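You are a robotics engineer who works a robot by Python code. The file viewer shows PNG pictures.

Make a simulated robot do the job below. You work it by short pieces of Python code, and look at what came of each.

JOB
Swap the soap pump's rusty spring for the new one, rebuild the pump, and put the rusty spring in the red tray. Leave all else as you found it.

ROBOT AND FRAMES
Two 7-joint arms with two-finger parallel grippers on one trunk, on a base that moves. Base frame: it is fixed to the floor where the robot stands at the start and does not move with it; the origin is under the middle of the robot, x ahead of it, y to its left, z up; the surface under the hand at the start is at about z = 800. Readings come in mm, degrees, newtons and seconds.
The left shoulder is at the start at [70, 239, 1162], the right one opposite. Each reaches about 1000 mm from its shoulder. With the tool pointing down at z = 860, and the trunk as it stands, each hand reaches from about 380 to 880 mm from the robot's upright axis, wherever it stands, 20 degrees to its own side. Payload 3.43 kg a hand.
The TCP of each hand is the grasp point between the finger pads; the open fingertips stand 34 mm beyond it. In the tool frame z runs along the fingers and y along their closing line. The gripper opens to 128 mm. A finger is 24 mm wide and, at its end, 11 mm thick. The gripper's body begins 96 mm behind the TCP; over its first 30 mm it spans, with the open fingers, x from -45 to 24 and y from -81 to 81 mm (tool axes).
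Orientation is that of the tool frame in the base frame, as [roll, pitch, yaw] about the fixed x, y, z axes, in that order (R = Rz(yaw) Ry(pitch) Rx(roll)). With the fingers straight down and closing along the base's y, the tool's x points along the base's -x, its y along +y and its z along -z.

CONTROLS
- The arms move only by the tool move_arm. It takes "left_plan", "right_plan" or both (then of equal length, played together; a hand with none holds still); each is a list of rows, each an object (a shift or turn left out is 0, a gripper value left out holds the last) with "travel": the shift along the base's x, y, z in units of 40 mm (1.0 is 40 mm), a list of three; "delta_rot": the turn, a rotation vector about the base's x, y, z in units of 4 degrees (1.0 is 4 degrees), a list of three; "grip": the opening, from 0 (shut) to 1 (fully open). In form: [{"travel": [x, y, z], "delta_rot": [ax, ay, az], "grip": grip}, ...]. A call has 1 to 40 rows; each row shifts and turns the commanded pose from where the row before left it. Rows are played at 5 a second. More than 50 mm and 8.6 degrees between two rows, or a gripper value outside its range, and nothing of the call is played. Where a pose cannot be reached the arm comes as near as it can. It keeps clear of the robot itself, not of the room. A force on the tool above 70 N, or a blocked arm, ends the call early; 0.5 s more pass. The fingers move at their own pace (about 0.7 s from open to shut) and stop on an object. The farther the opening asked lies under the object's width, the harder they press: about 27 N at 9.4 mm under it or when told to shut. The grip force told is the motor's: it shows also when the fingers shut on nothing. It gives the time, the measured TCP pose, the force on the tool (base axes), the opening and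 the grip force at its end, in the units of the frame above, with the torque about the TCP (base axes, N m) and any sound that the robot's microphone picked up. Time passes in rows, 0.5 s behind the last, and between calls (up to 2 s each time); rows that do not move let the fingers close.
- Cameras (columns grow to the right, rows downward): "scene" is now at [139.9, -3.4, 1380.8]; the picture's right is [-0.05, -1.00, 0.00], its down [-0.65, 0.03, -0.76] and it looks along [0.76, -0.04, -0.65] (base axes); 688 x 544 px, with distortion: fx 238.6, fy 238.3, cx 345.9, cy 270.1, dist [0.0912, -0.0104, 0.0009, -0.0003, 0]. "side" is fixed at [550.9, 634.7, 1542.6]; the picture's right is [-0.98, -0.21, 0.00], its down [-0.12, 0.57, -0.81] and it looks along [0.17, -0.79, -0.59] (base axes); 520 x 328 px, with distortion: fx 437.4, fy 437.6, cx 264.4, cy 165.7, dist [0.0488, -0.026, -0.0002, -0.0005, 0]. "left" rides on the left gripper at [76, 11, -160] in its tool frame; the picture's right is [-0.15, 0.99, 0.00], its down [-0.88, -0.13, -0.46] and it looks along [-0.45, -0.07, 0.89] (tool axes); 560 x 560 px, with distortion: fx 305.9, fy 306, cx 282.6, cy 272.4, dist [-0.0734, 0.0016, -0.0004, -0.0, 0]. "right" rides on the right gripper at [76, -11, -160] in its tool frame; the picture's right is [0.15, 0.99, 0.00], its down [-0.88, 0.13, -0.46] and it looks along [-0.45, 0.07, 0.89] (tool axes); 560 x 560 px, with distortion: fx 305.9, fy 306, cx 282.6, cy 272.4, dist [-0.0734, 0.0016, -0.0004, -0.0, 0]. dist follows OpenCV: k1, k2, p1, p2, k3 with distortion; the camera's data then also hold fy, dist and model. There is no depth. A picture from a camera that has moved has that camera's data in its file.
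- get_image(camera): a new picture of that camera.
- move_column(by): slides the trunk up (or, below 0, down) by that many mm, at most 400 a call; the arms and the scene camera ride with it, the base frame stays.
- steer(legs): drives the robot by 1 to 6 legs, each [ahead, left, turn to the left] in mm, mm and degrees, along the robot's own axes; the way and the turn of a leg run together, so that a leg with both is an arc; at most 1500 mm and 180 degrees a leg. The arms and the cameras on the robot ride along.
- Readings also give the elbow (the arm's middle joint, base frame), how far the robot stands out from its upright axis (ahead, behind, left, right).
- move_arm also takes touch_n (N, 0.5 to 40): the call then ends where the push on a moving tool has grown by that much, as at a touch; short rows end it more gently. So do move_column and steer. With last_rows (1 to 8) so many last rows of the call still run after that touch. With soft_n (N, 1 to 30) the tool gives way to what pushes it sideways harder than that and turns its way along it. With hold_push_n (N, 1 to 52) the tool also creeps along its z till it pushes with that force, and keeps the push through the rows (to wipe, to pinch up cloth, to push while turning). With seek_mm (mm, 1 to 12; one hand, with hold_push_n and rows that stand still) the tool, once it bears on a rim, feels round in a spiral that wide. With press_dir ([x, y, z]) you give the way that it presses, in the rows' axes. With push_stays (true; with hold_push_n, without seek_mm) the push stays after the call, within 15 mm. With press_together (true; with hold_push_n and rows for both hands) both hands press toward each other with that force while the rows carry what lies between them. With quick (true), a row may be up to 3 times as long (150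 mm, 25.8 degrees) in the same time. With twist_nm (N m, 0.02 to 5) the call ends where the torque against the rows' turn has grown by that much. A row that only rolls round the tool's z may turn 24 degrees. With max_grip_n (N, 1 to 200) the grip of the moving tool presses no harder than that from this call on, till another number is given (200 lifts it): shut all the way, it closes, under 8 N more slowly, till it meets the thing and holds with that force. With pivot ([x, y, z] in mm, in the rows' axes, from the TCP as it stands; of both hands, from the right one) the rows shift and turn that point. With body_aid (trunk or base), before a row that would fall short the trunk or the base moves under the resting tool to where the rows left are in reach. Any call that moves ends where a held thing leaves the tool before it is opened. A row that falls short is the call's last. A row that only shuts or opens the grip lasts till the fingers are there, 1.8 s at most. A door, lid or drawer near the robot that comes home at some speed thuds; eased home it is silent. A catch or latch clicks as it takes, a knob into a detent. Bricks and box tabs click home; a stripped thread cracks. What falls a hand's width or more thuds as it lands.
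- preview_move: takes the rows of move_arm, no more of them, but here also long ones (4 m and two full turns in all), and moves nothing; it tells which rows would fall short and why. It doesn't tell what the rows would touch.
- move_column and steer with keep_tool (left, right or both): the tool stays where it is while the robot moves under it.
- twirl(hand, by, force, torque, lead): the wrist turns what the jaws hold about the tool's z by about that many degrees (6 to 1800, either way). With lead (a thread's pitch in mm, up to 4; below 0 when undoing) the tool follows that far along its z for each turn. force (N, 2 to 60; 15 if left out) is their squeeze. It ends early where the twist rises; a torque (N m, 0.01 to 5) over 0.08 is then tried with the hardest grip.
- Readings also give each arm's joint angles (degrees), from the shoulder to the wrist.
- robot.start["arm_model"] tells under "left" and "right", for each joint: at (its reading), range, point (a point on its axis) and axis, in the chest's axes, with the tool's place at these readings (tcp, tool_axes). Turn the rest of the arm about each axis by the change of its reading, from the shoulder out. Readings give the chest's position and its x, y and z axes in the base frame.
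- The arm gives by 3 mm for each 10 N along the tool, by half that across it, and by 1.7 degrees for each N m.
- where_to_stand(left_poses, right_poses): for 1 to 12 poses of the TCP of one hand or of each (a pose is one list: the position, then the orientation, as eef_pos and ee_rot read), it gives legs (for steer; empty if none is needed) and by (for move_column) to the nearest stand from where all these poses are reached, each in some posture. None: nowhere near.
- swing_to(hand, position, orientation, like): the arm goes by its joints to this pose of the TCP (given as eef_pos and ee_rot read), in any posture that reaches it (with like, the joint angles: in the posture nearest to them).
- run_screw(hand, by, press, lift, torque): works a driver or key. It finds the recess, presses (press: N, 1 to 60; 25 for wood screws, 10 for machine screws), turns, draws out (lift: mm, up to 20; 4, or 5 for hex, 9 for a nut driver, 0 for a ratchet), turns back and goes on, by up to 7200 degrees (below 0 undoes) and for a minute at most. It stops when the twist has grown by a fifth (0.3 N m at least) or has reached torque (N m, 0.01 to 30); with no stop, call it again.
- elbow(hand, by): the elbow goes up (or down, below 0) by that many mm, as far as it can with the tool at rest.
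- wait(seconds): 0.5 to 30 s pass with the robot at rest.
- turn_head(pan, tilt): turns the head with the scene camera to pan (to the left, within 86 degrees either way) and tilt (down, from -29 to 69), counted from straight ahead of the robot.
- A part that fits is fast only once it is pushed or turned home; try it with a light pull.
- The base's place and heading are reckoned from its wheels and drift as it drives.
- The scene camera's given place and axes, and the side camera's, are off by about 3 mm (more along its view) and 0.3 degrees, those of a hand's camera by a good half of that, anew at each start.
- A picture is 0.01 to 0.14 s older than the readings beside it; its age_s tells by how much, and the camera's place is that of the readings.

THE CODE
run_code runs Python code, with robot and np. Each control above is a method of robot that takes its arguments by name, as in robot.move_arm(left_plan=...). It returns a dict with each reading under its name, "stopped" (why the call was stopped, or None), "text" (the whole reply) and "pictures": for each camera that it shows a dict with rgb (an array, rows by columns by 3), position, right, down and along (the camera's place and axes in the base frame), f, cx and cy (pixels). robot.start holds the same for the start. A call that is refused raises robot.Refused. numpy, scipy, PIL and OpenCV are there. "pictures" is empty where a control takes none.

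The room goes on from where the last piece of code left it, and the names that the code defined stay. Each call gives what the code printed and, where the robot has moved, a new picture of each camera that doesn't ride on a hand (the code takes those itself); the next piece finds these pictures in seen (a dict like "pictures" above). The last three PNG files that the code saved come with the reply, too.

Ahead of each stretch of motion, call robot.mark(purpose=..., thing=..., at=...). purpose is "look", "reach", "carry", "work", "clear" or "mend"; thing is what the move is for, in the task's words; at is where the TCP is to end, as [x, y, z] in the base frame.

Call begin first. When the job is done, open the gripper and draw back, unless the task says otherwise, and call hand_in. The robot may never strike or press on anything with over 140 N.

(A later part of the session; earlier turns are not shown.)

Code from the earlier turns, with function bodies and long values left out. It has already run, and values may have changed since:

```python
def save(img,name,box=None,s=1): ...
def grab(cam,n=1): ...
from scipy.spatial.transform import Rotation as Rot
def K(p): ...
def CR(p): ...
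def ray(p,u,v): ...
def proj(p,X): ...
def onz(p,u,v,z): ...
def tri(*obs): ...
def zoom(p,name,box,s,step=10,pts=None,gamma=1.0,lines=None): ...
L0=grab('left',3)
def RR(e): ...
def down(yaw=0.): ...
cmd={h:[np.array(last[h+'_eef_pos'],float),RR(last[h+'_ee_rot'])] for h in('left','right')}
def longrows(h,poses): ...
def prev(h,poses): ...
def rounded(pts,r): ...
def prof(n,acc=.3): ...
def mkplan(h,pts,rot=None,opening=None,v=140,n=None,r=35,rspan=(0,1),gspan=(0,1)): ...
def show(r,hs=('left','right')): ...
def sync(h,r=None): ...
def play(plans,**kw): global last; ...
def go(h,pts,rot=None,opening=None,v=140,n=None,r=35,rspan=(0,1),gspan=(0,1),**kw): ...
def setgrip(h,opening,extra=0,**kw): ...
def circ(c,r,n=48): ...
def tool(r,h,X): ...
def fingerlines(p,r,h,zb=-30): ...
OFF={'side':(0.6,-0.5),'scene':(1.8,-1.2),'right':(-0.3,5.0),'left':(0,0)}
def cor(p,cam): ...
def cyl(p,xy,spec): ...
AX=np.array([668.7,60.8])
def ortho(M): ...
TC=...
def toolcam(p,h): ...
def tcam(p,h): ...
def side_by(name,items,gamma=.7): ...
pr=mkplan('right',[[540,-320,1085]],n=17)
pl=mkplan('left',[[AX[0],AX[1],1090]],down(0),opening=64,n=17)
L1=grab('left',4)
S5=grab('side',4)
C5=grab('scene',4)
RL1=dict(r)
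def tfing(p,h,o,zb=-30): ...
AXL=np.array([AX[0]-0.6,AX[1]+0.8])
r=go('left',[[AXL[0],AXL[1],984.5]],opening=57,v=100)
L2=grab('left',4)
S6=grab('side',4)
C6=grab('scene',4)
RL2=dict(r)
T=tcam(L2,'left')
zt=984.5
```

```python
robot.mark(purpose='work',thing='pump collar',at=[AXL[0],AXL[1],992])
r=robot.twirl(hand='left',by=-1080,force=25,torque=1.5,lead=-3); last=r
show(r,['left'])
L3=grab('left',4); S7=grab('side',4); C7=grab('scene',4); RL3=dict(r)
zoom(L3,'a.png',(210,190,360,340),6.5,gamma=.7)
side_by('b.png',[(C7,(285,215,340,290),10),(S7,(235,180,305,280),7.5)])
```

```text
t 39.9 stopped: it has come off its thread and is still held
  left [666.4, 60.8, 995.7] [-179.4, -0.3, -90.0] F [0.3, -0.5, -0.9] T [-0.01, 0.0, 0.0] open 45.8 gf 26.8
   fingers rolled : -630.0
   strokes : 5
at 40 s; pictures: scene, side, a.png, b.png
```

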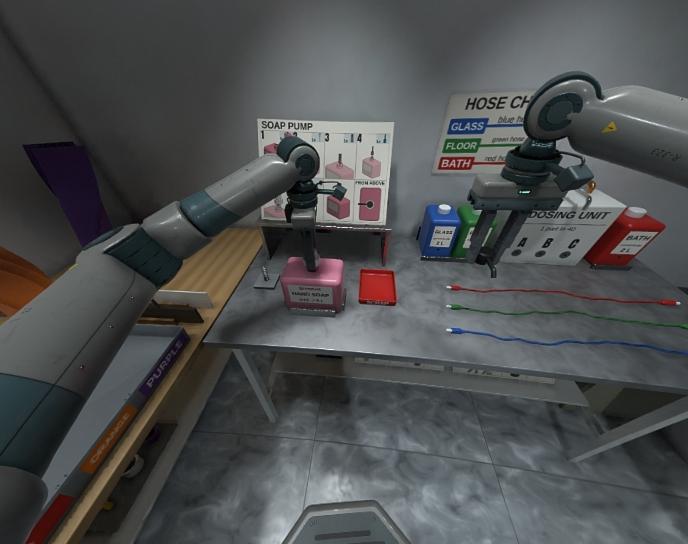

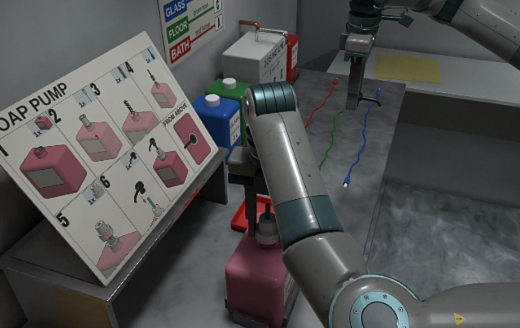

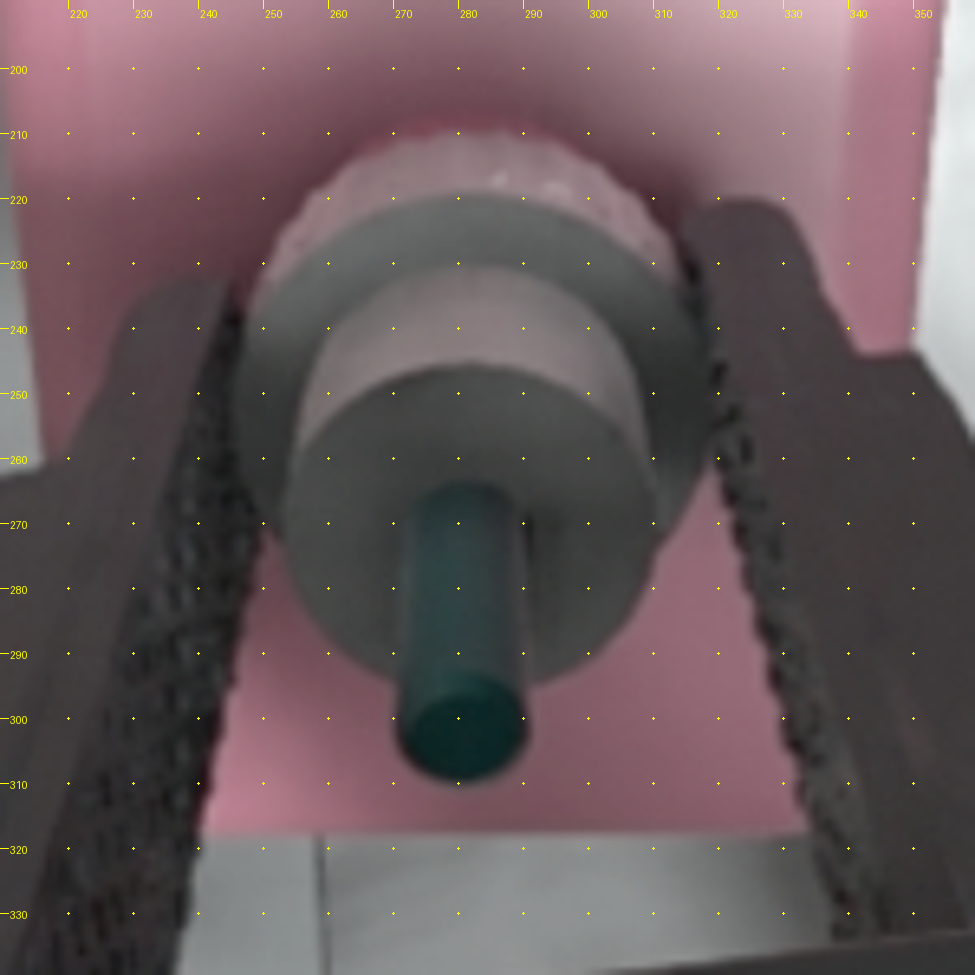

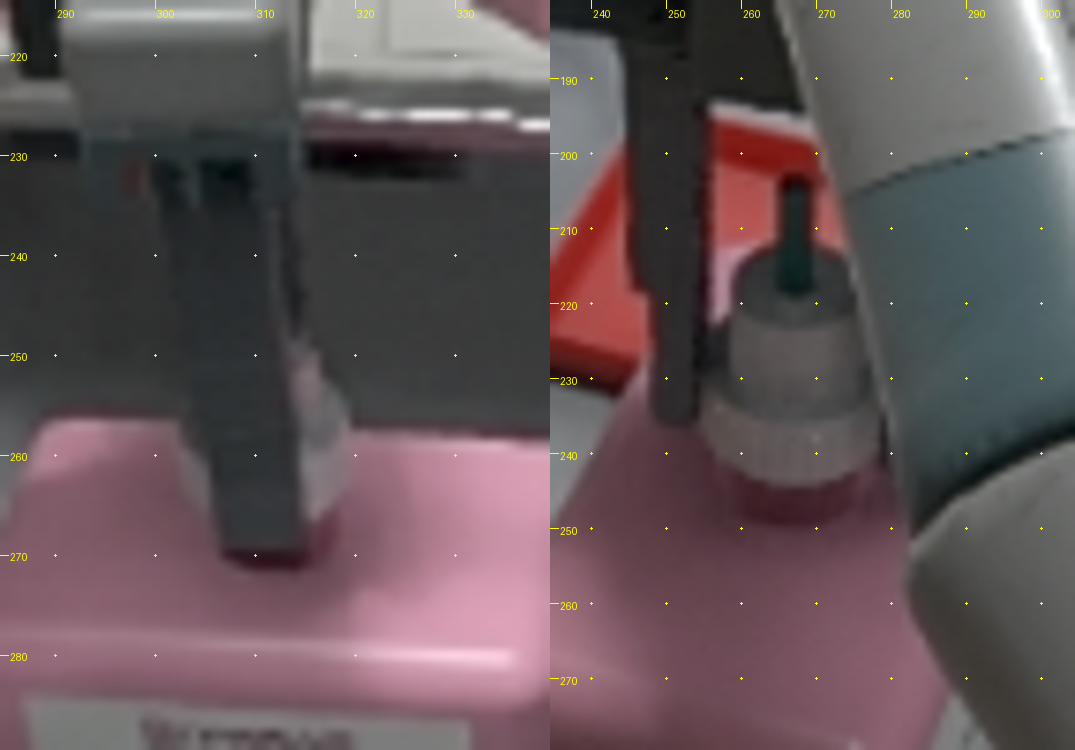

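```python
print(r['left_joint angles'],r['left_elbow'],r['chest position'],r['trunk travel left (down, up)'])
cmd['left']=[np.array([AXL[0],AXL[1],995.8]),down(90)]
COL=np.array([585,265.]);PIS=np.array([660,265.])
print(prev('left',[([*AXL,1095],down(90)),([*COL,1020],down(0)),([*COL,837],down(0))]))
robot.mark(purpose='carry',thing='pump collar',at=[COL[0],COL[1],838])
r=go('left',[[*AXL,1097]],v=80)
L4=grab('left',4); S8=grab('side',4); C8=grab('scene',4)
zoom(L4,'a.png',(210,160,360,310),6.5,gamma=.7)
side_by('b.png',[(C8,(285,205,340,280),10),(S8,(235,165,305,265),7.5)])
```

```text
[82.2, 16.5, -65.4, 83.4, 78.8, -110.4, 153.0] [489.7, 333.9, 1115.6] [4.9, -0.6, 1160.6] [-642.0, 298.0]
every row is in reach
t 42.1 stopped: None
  left [664.7, 62.8, 1096.0] [-179.4, -0.3, -90.0] F [-0.3, -0.4, 0.2] T [0.01, -0.02, 0.0] open 45.8 gf 26.7
   left joints allow a turn about the tool's z of : [320.0, -20.0]
at 42 s; pictures: scene, side, a.png, b.png
```

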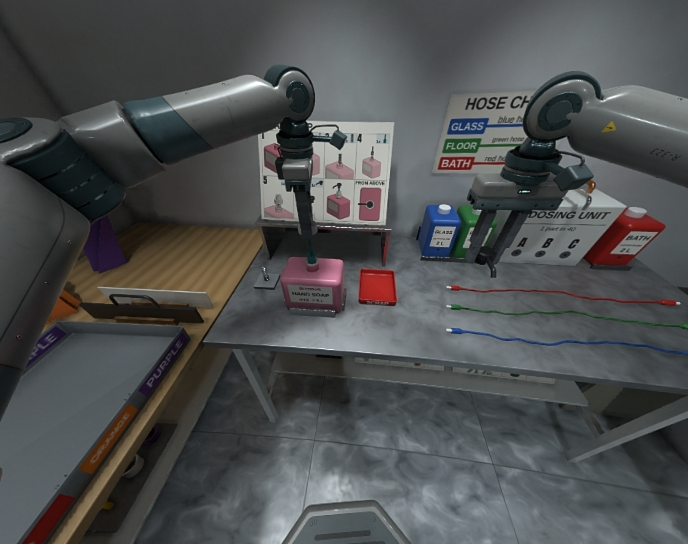

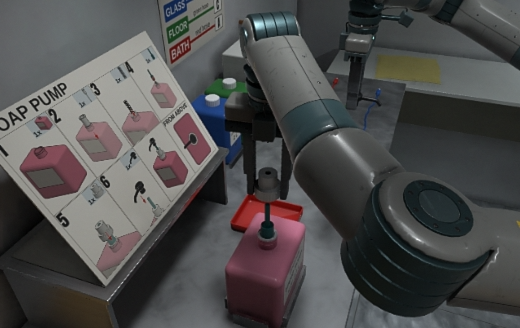

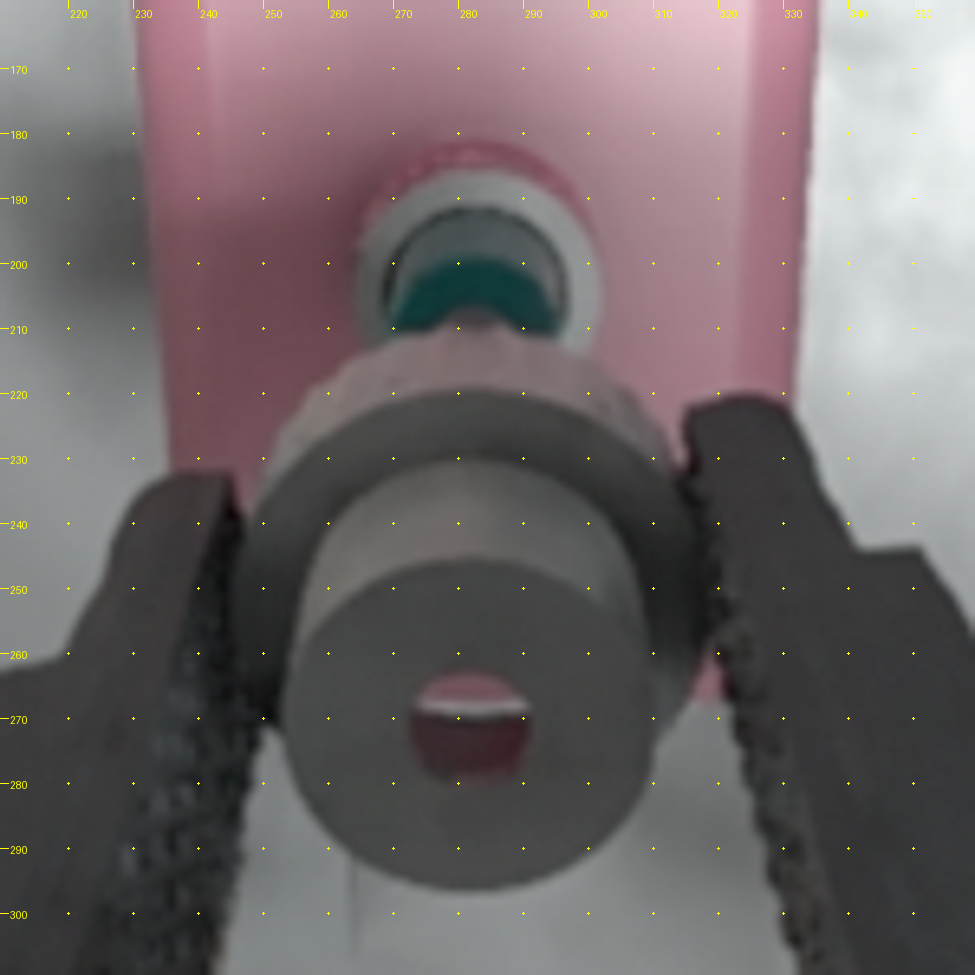

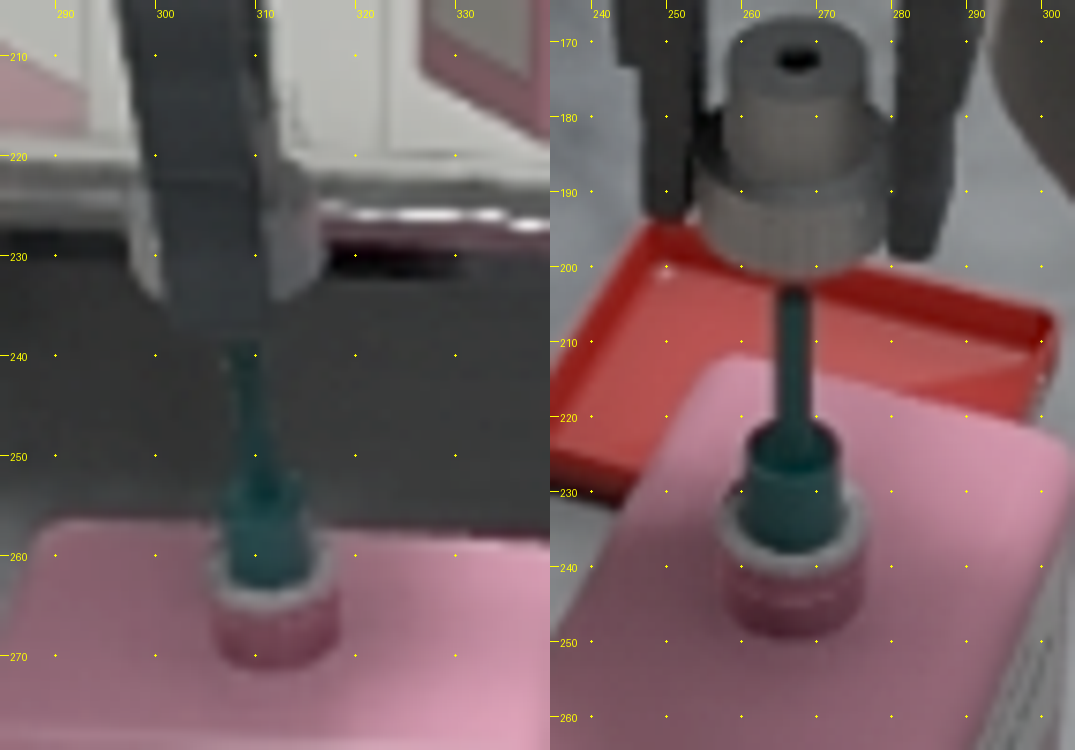

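```python
r=go('left',[[*COL,1097],[*COL,858]],down(0),v=170,r=130,rspan=(0,.8))
print(r['left_joint angles'])
L5=grab('left',4); C9=grab('scene',4); RL5=dict(r)
save(L5['rgb'],'a.png',None,1.6)
```

```text
t 47.3 stopped: None
  left [582.7, 264.8, 858.2] [-179.4, -0.7, -179.9] F [-1.3, 0.5, -0.7] T [-0.01, 0.01, 0.01] open 45.8 gf 26.4
   left joints allow a turn about the tool's z of : [230.0, -110.0]
[81.0, 48.0, -88.3, 106.2, 83.5, -86.6, 58.4]
at 47 s; pictures: scene, side, a.png
```

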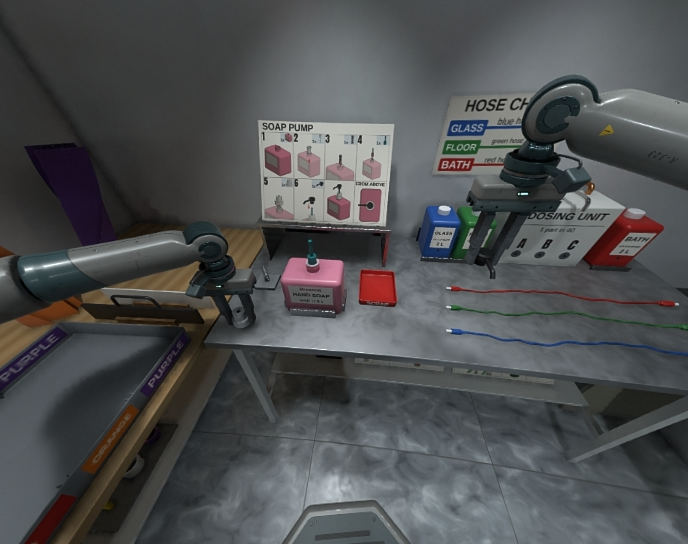

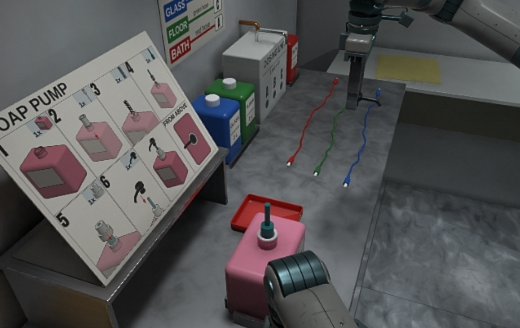

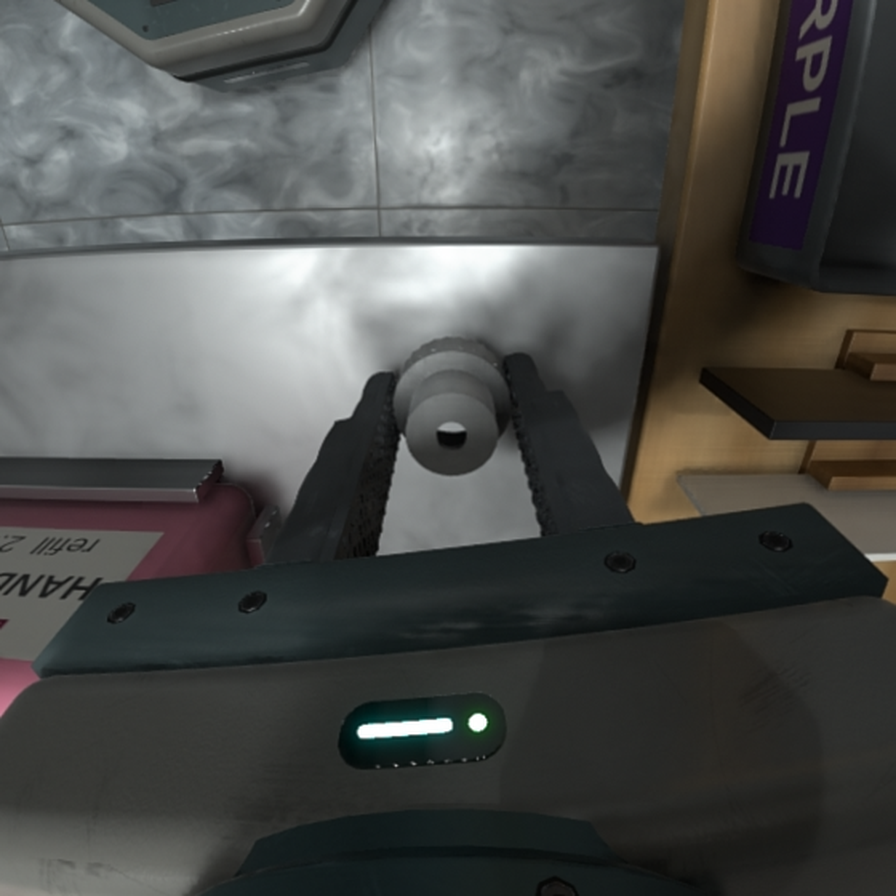

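```python
sync('left')
p=cmd['left'][0]
r=go('left',[[p[0],p[1],830]],down(0),n=9,rspan=(0,.4),touch_n=3)
```

```text
t 49.5 stopped: stopped in row 9 (left hand): the force on the tool changed by as much as was asked; the commanded pose now lies on the row's line, as far along as the tool got
  left [582.5, 263.6, 835.0] [179.9, 0.2, -179.7] F [0.2, -0.2, 0.7] T [0.01, -0.03, -0.01] open 45.8 gf 26.7
   left joints allow a turn about the tool's z of : [230.0, -110.0]
   stopped in row 9 (left hand) : the force on the tool changed by as much as was asked; the commanded pose now lies on the row's line, as far along as the tool got
at 50 s; pictures: scene, side
```

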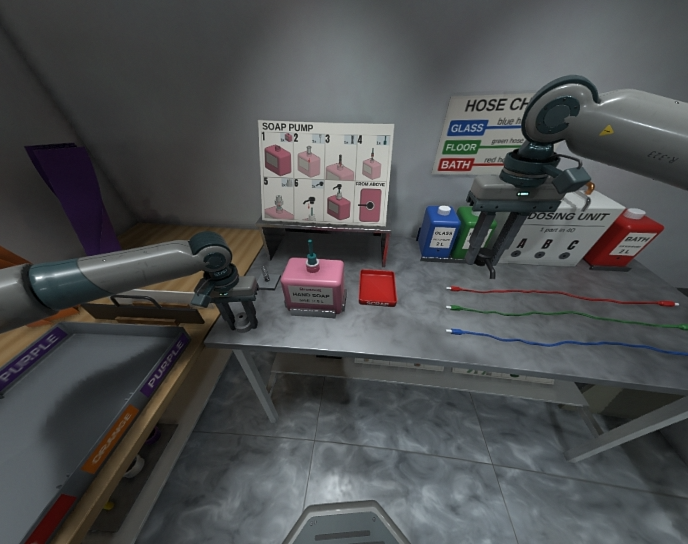

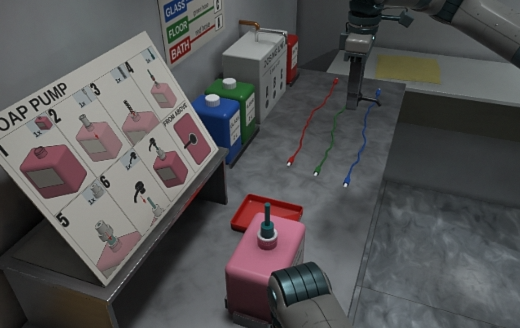

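```python
COLPOSE=dict(last); L6a=grab('left',3)
robot.mark(purpose='clear',thing='pump collar',at=[582.5,264,900])
r=setgrip('left',58)
L6=grab('left',3); COLPOSE2=dict(r)
p=cmd['left'][0]
AXL=np.array([666.5,60.9])  # in the left hand's readings
robot.mark(purpose='reach',thing='pump piston',at=[*AXL,1026])
r=go('left',[[p[0],p[1],1095],[*AXL,1095]],down(0),opening=30,v=180,r=170,gspan=(.3,.9))
L7=grab('left',4); S10=grab('side',4); C10=grab('scene',4); RL7=dict(r)
T=tcam(L7,'left'); zt=r['left_eef_pos'][2]
side_by('a.png',[(L6a,(220,190,350,320),4.5),(L6,(220,190,350,320),4.5)])
zoom(L7,'b.png',(240,165,330,265),10,gamma=.7,lines=tfing(L7,'left',r['left_opening'])+cyl(T,[0,0],[(zt-1039,4.5),(zt-985,11),(zt-963,17.5)]))
```

```text
t 50.0 stopped: None
  left [582.4, 263.5, 835.0] [179.9, 0.2, -179.7] F [-0.3, 0.2, 0.6] T [0.01, 0.0, -0.02] open 58.5 gf 0.2
   left_mean force : [0.17, -0.4, -0.22]
   right_mean force : [0.44, -0.24, 0.05]
   left joints allow a turn about the tool's z of : [230.0, -110.0]
t 54.6 stopped: None
  left [666.4, 61.4, 1094.7] [179.9, 0.3, 179.7] F [-0.2, 1.0, 0.2] T [0.01, 0.01, 0.04] open 31.7 gf 0.0
   left joints allow a turn about the tool's z of : [230.0, -110.0]
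at 55 s; pictures: scene, side, a.png, b.png
```

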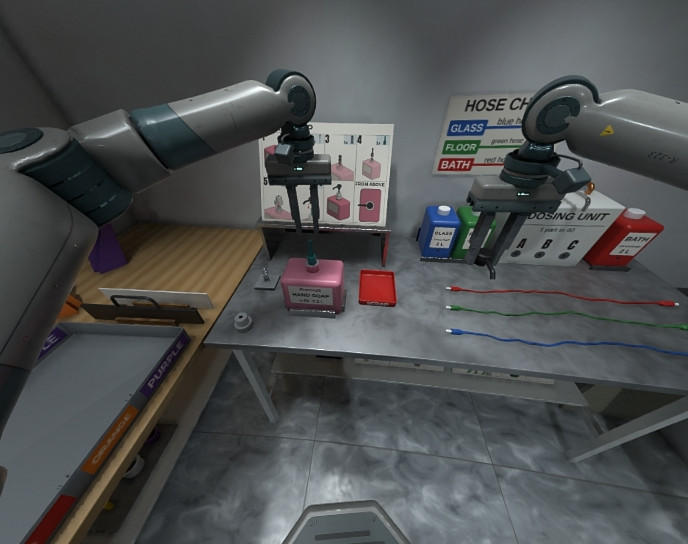

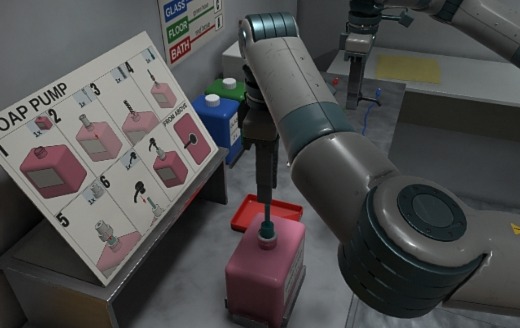

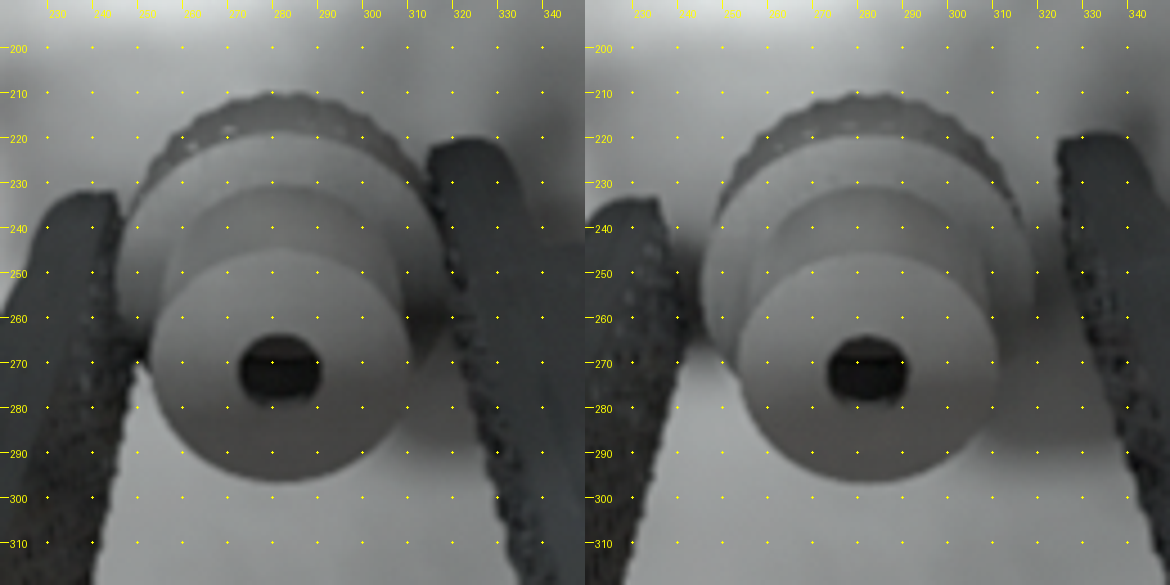

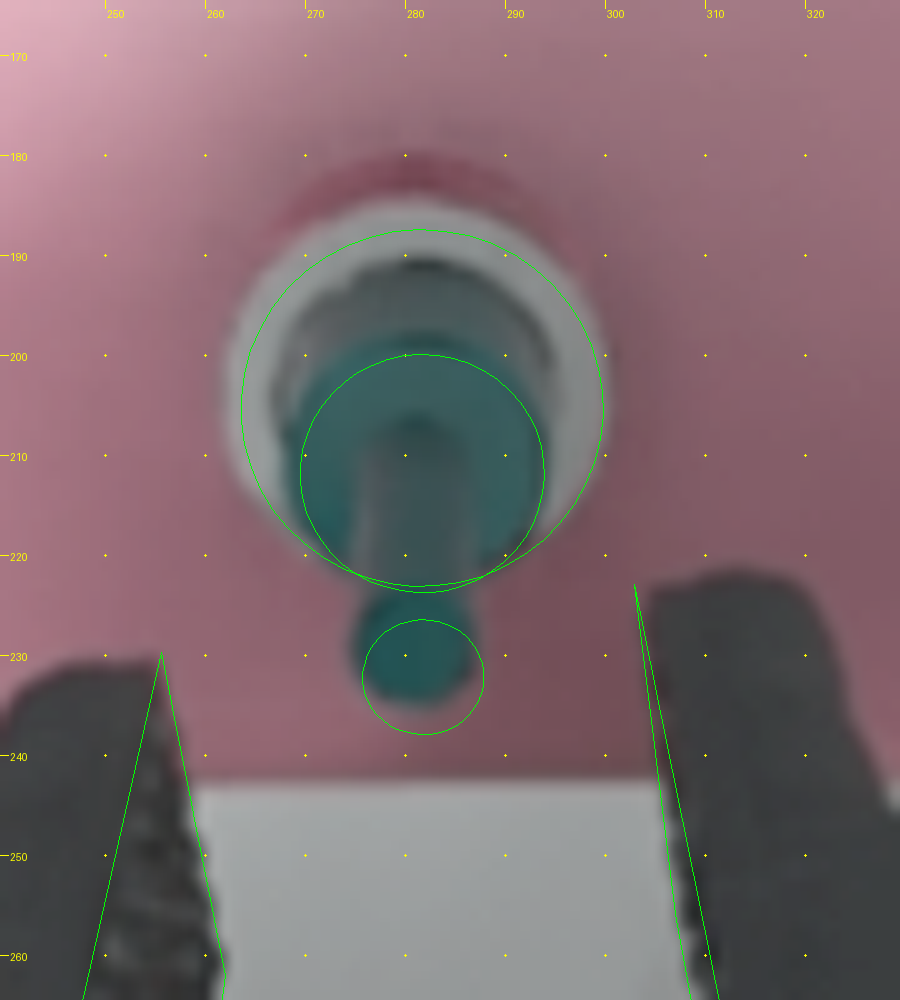

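```python
pairs=[(robot.start,L0),(RL1,L1),(RL2,L2),(RL3,L3),(RL5,L5),(COLPOSE2,L6),(RL7,L7)]
ps=[];Rs=[]
for rr,p in pairs:
    Rm=RR(rr['left_ee_rot']);ps.append(Rm.inv().apply(p['position']-np.array(rr['left_eef_pos'])));Rs.append(Rm.inv().apply(CR(p)))
print(np.array(ps)); MP=np.mean(ps,0); MR=ortho(np.mean(Rs,0))
print(MP,np.round(MR,4).tolist(),np.round(TC['left'][1],4).tolist())
def est(rr,p):
    Rc_=Rot.from_matrix(ortho(CR(p).T@MR)); Rm=RR(rr['left_ee_rot'])
    Rav=Rot.concatenate([Rc_,Rm]).mean()
    return (np.array(rr['left_eef_pos'])+p['position']-Rav.apply(MP))/2,Rav
for rr,p in pairs:
    a,b=est(rr,p);print(a,b.as_euler('xyz',degrees=True),rr['left_eef_pos'],rr['left_ee_rot'])
a,b=est(RL7,L7)
X=a+b.apply(onz(tcam(L7,'left'),281.1,203.3,a[2]-962)); print('flange',X)
X2=a+b.apply(onz(tcam(L7,'left'),280.9,210.3,a[2]-985)); print('piston',X2)
a1,b1=est(RL1,L1);print('collar earlier',a1+b1.apply([.91,.78,97]))
cmd['left']=[a,b]
tgt=(X[:2]+X2[:2])/2+[0.4,0]
r=go('left',[[*tgt,1026]],down(0),opening=22,v=90)
L8=grab('left',4); RL8=dict(r); a,b=est(r,L8); print(a,b.as_euler('xyz',degrees=True))
T=tcam(L8,'left'); zt=a[2]
zoom(L8,'b.png',(240,185,330,295),9,gamma=.7,lines=tfing(L8,'left',r['left_opening'])+cyl(T,[0,0],[(zt-1037,4.5),(zt-985,11.5),(zt-962,18.5)]))
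```

```text
[[  76.88   10.8  -159.27]
 [  76.04   11.75 -160.66]
 [  76.4    11.03 -159.34]
 [  75.14   12.33 -159.85]
 [  76.02    9.67 -158.79]
 [  76.09   11.48 -158.15]
 [  76.02   10.88 -160.18]]
[  76.08   11.13 -159.46] [[-0.1465, 0.9892, 0.0007], [-0.8802, -0.1301, -0.4565], [-0.4514, -0.0675, 0.8897]] [[-0.1488, 0.9889, 0.0015], [-0.8795, -0.1316, -0.4574], [-0.4521, -0.0694, 0.8892]]
[ 447.75  269.26 1167.98] [ 179.99   -0.14 -179.98] [448.2, 269.4, 1168.1] [180.0, -0.1, -180.0]
[ 666.95   60.55 1090.51] [-179.95   -0.18 -179.94] [666.9, 60.2, 1089.9] [-179.9, -0.2, -179.9]
[666.61  60.67 984.37] [ 179.72    0.05 -179.94] [666.7, 60.7, 984.4] [179.7, 0.0, -180.0]
[665.81  61.2  995.85] [-179.42   -0.35  -90.06] [666.4, 60.8, 995.7] [-179.4, -0.3, -90.0]
[582.77 264.12 857.89] [-179.44   -0.67 -179.89] [582.7, 264.8, 858.2] [-179.4, -0.7, -179.9]
[582.3  263.59 834.3 ] [ 179.91    0.13 -179.79] [582.4, 263.5, 835.0] [179.9, 0.2, -179.7]
[ 666.52   61.22 1095.11] [179.98   0.36 179.79] [666.4, 61.4, 1094.7] [179.9, 0.3, 179.7]
flange [665.26  60.98 961.99]
piston [665.6   60.73 984.99]
collar earlier [665.73  61.24 993.51]
t 56.4 stopped: None
  left [666.3, 60.7, 1024.3] [179.7, 0.1, 179.8] F [0.3, 0.0, 0.1] T [-0.01, 0.0, -0.03] open 21.2 gf 0.0
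   left joints allow a turn about the tool's z of : [230.0, -110.0]
[ 665.93   60.59 1024.62] [179.77   0.04 179.82]
at 56 s; pictures: scene, side, b.png
```

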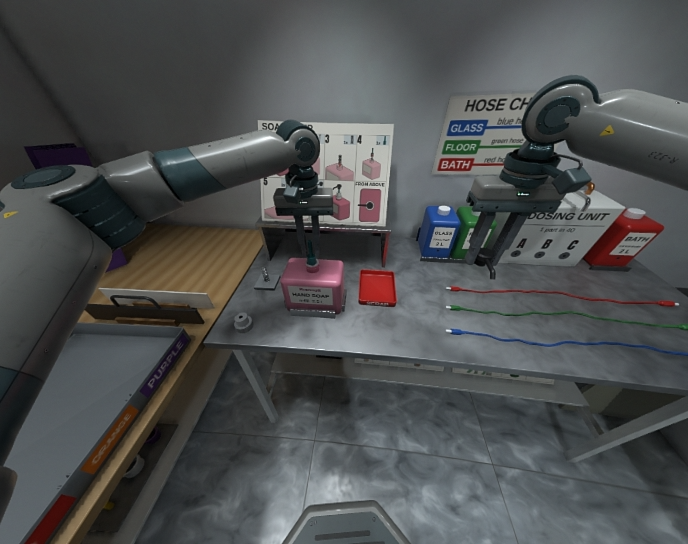

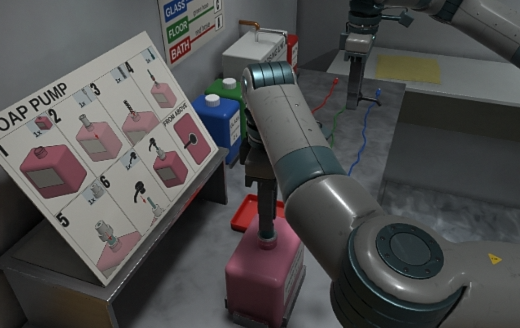

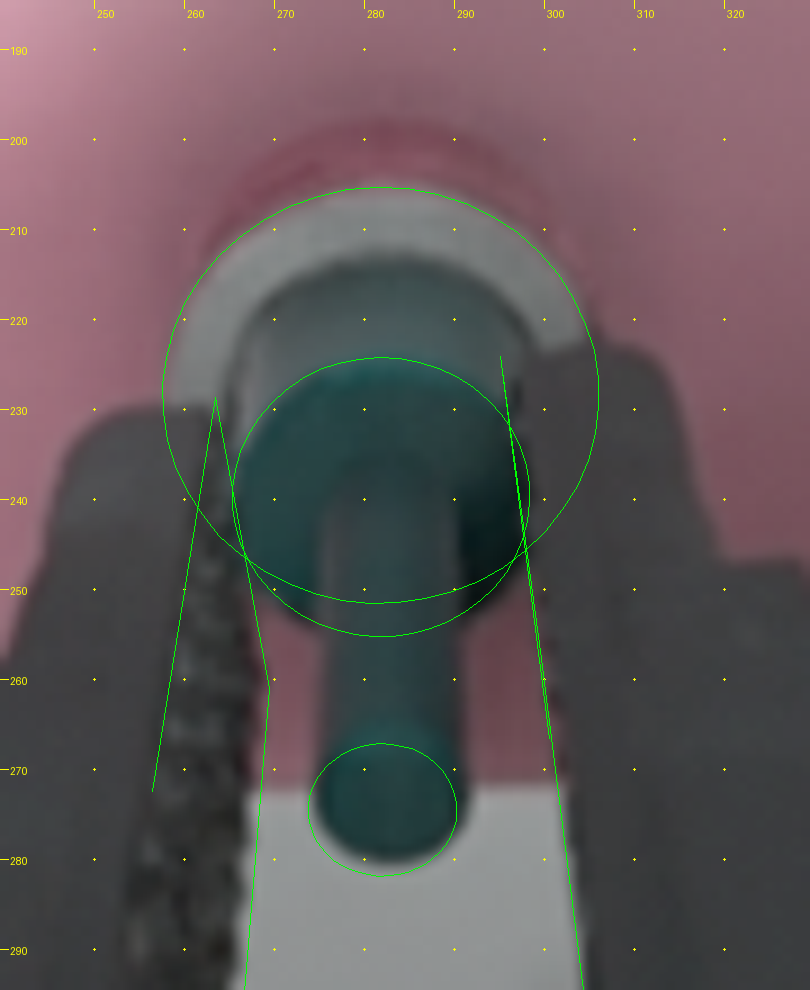

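```python
r=setgrip('left',0,extra=2); PISGRIP=dict(r); L9=grab('left',4); PISCMD=cmd['left'][0].copy()
robot.mark(purpose='carry',thing='pump piston',at=[*PIS,875])
p=cmd['left'][0]
r=go('left',[[p[0],p[1],p[2]+60]],v=50)
L10=grab('left',4); S11=grab('side',5); C11=grab('scene',5); RL10=dict(r)
side_by('a.png',[(L9,(240,180,330,300),6.5),(L10,(240,180,330,300),6.5)])
side_by('b.png',[(C11,(285,205,340,280),10),(S11,(235,165,305,265),7.5)])
```

```text
t 57.4 stopped: None
  left [666.6, 61.0, 1024.5] [-179.8, -0.1, 179.8] F [-0.5, -0.2, 0.9] T [-0.04, 0.04, 0.01] open 8.7 gf 26.7
   left_mean force : [0.03, -0.09, 0.26]
   right_mean force : [0.13, 0.28, 0.02]
   left joints allow a turn about the tool's z of : [230.0, -110.0]
t 59.6 stopped: None
  left [665.6, 62.0, 1085.1] [-179.7, -0.1, 179.8] F [-0.3, 0.5, -0.1] T [-0.02, 0.03, -0.01] open 8.7 gf 27.4
   left joints allow a turn about the tool's z of : [230.0, -110.0]
at 60 s; pictures: scene, side, a.png, b.png
```

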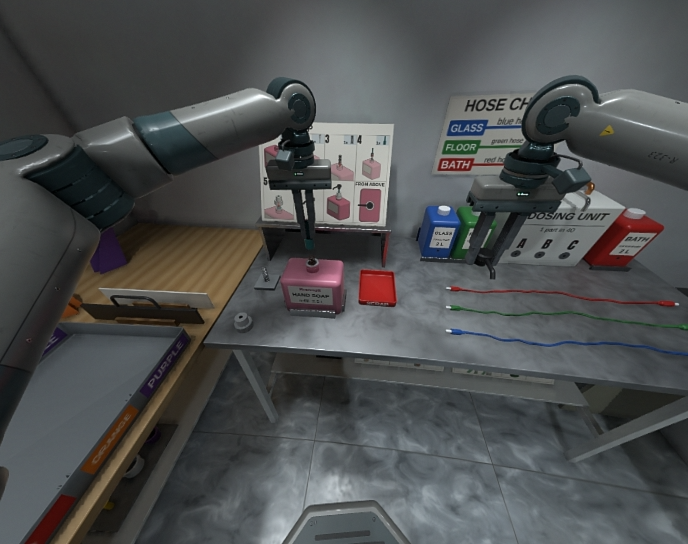

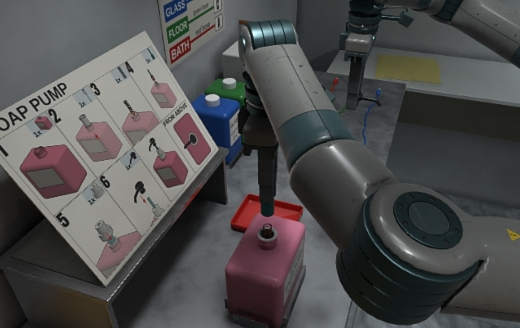

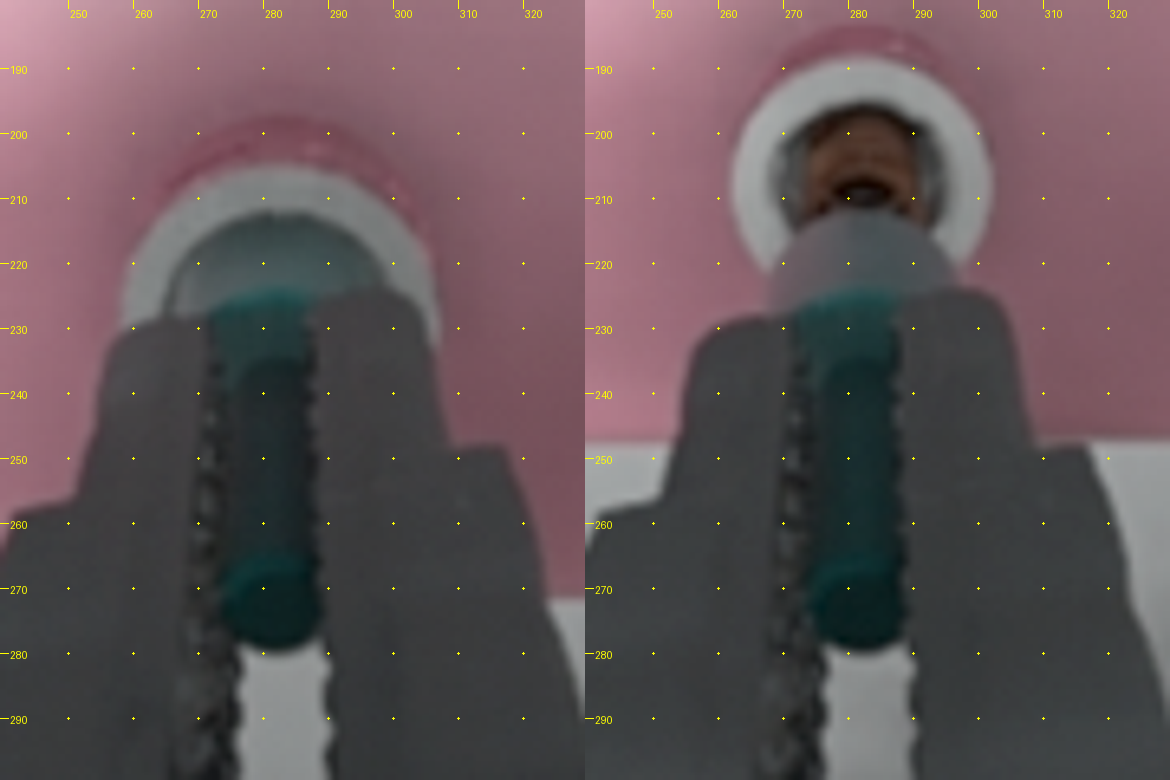

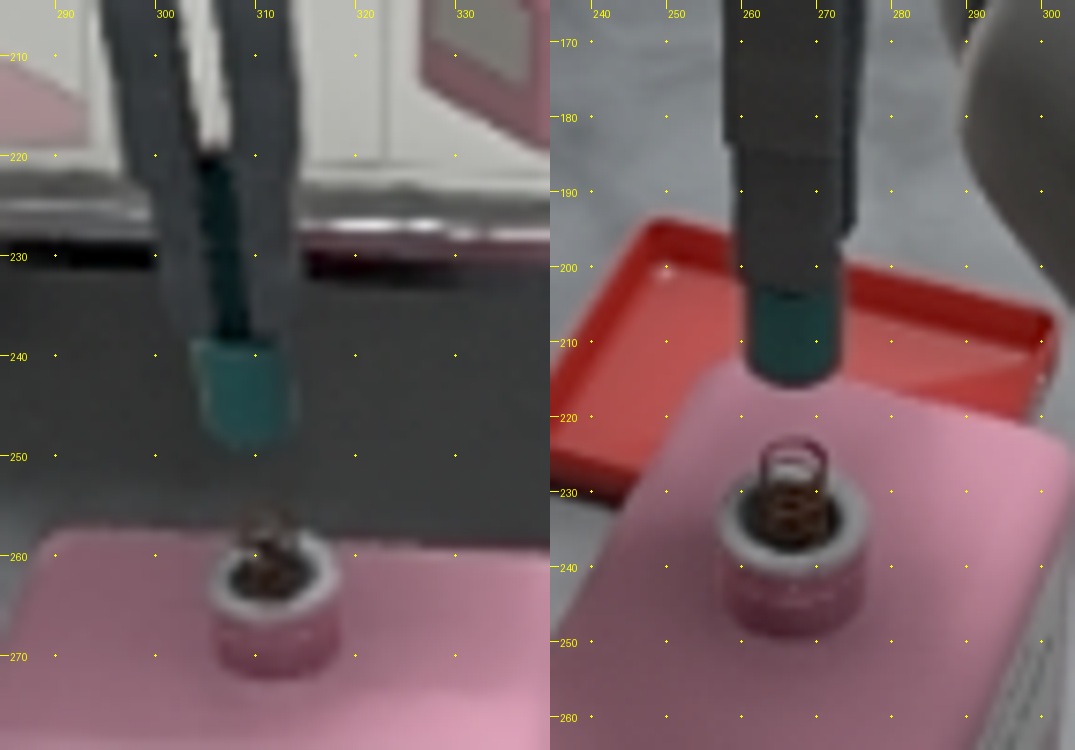

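```python
def zon(p,u,v,xy):
    o,d=ray(p,u,v); t=np.dot(np.array(xy)-o[:2],d[:2])/np.dot(d[:2],d[:2]); return o+d*t
Sx=cor(S11,'side')
print('piston bottom',zon(Sx,267,211.6,AX),'spring top',zon(Sx,267,225.7,AX),'flange',zon(Sx,266.8,233.7,AX))
a,b=est(RL10,L10);print(a,b.as_euler('xyz',degrees=True))
r=go('left',[[*PIS,1086],[*PIS,882]],v=160,r=120)
L11=grab('left',4); a,b=est(r,L11);print(a,b.as_euler('xyz',degrees=True))
save(L11['rgb'],'a.png',None,1.6)
```

```text
piston bottom [ 668.74   60.81 1017.76] spring top [668.59  60.78 983.29] flange [668.87  60.83 962.95]
[ 665.88   62.05 1085.33] [-179.73   -0.1   179.83]
t 63.9 stopped: None
  left [659.6, 266.1, 881.3] [179.8, -0.3, -179.7] F [0.2, 0.7, 0.0] T [0.0, -0.03, -0.01] open 8.7 gf 26.5
   left joints allow a turn about the tool's z of : [220.0, -120.0]
[659.73 266.12 881.81] [ 179.76   -0.35 -179.69]
at 64 s; pictures: scene, side, a.png
```

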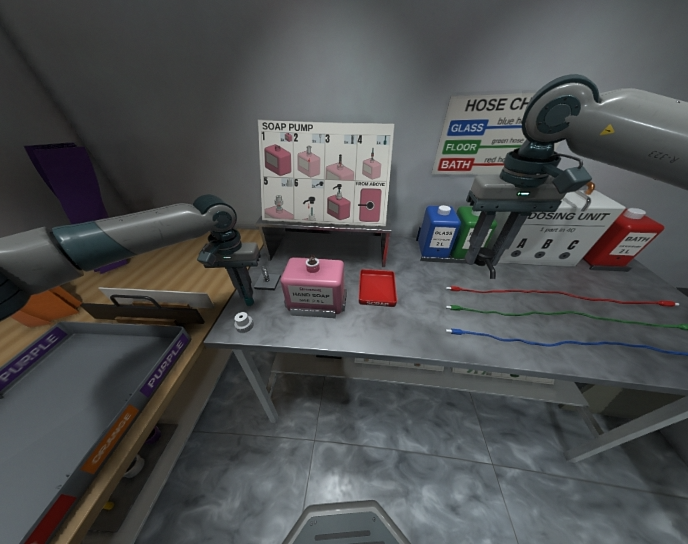

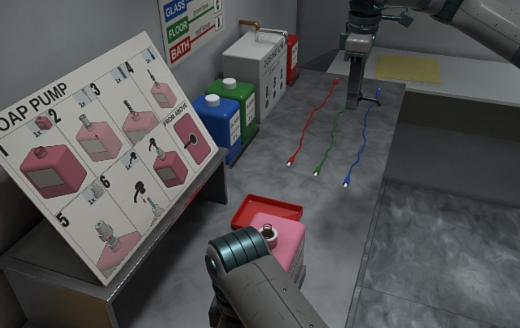

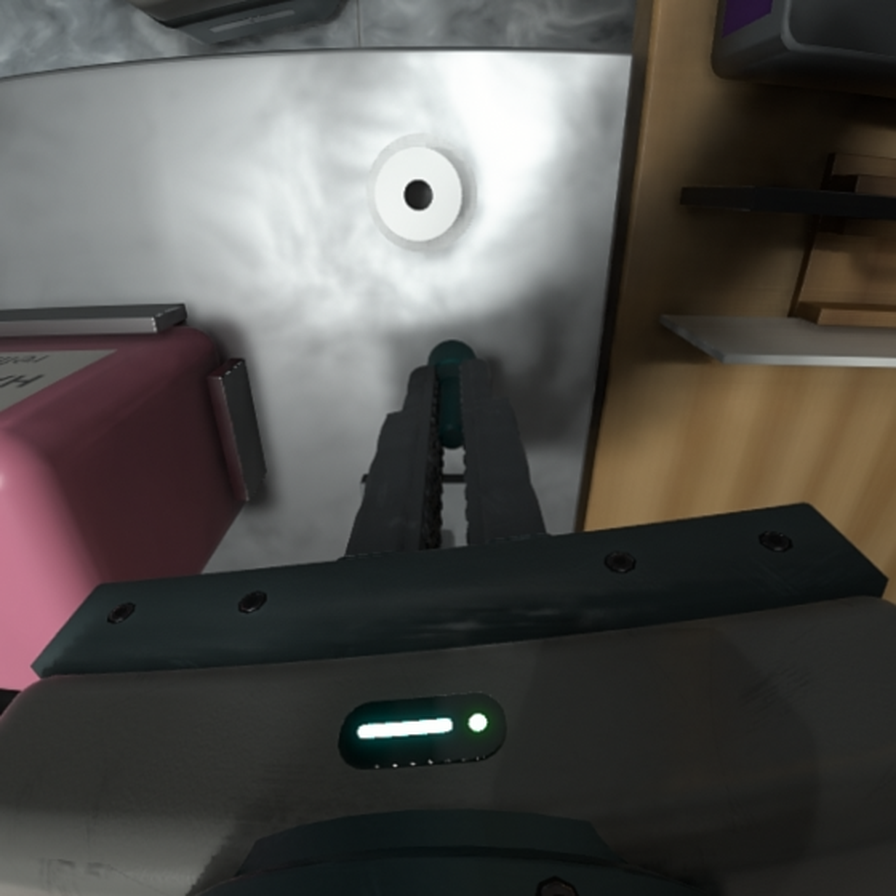

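```python
p=cmd['left'][0]
r=go('left',[[p[0],p[1],858]],n=10,touch_n=2.5)
if r['stopped'] and r['left_eef_pos'][2]<871:
    L12a=grab('left',3)
    robot.mark(purpose='clear',thing='pump piston',at=[*PIS,940])
    r=setgrip('left',30)
    L12=grab('left',4); PISPOSE=dict(r); a,b=est(r,L12);print(a,b.as_euler('xyz',degrees=True))
    side_by('a.png',[(L12a,(240,180,330,300),6.5),(L12,(240,180,330,300),6.5)],gamma=.55)
```

```text
t 65.9 stopped: stopped in row 7 (left hand): the force on the tool changed by as much as was asked; the commanded pose now lies on the row's line, as far along as the tool got
  left [659.5, 264.6, 868.1] [179.9, -0.5, -179.7] F [-0.6, -0.1, 0.8] T [-0.03, -0.03, 0.01] open 8.7 gf 26.7
   left joints allow a turn about the tool's z of : [220.0, -120.0]
   stopped in row 7 (left hand) : the force on the tool changed by as much as was asked; the commanded pose now lies on the row's line, as far along as the tool got
t 66.4 stopped: None
  left [659.9, 265.8, 868.6] [179.7, 0.2, -179.7] F [-1.2, -0.3, 0.3] T [-0.02, 0.0, 0.01] open 29.8 gf 0.1
   left_mean force : [0.39, -0.1, -0.03]
   right_mean force : [-0.09, -0.44, -0.44]
   left joints allow a turn about the tool's z of : [220.0, -120.0]
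[660.13 265.93 868.94] [ 179.77    0.15 -179.66]
at 66 s; pictures: scene, side, a.png
```

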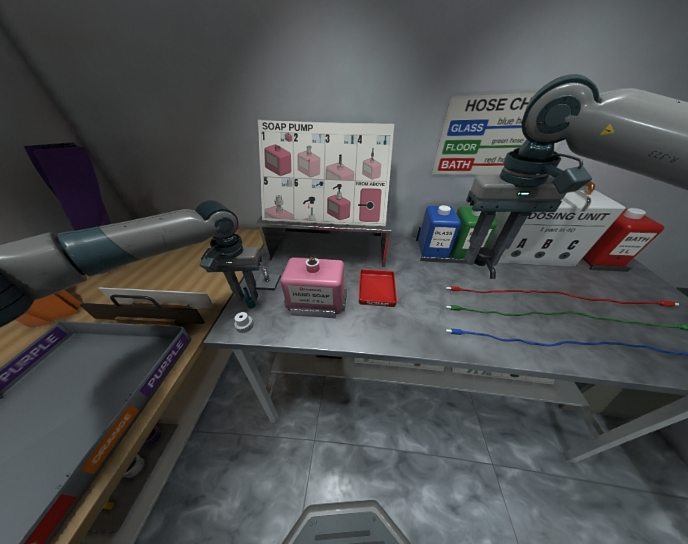

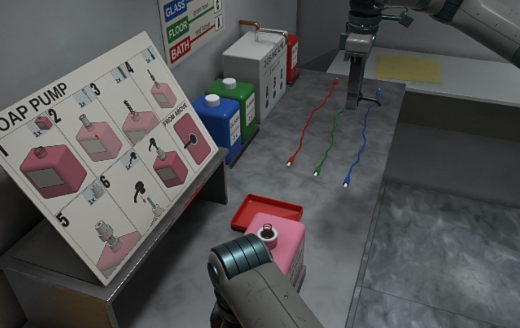

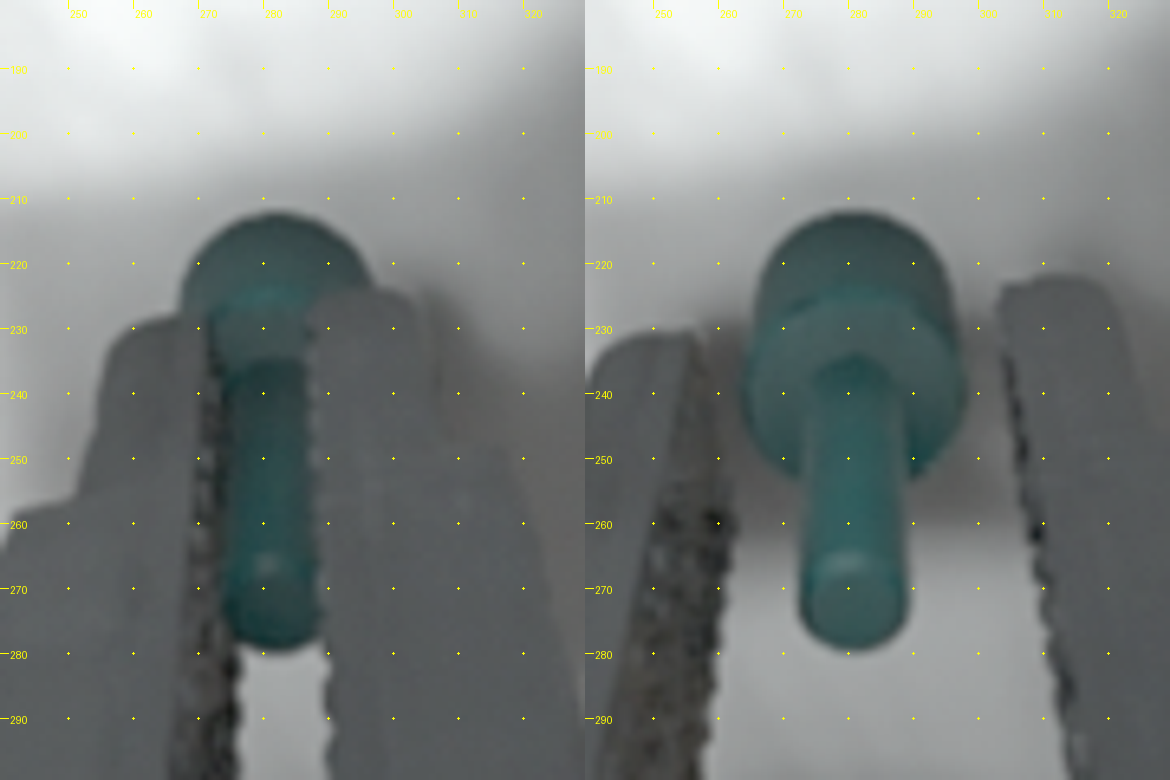

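```python
PISXY=a.copy()
cmd['left']=[a,b]
AXL=np.array([665.9,61.0])
robot.mark(purpose='reach',thing='rusty spring',at=[*AXL,999])
r=go('left',[[a[0],a[1],1040],[*AXL,1036]],down(0),opening=32,v=160,r=100,rspan=(.2,1))
L13=grab('left',4); RL13=dict(r); a,b=est(r,L13);print(a,b.as_euler('xyz',degrees=True))
S13=grab('side',5); C13=grab('scene',5)
T=tcam(L13,'left'); zt=a[2]
zoom(L13,'a.png',(240,180,330,275),10,gamma=.6,lines=tfing(L13,'left',r['left_opening'])+cyl(T,[0,0],[(zt-982,8.5),(zt-962,18.5),(zt-962,12.5)]))
save(L13['rgb'],'b.png',(60,60,540,340),2.4)
```

```text
t 69.8 stopped: None
  left [666.7, 59.7, 1035.1] [-179.8, -0.4, 180.0] F [-0.5, -0.6, -0.1] T [0.01, -0.02, 0.02] open 29.8 gf 0.1
   left joints allow a turn about the tool's z of : [230.0, -110.0]
[ 666.4    59.48 1035.43] [-179.8    -0.39  179.95]
at 70 s; pictures: scene, side, a.png, b.png
```

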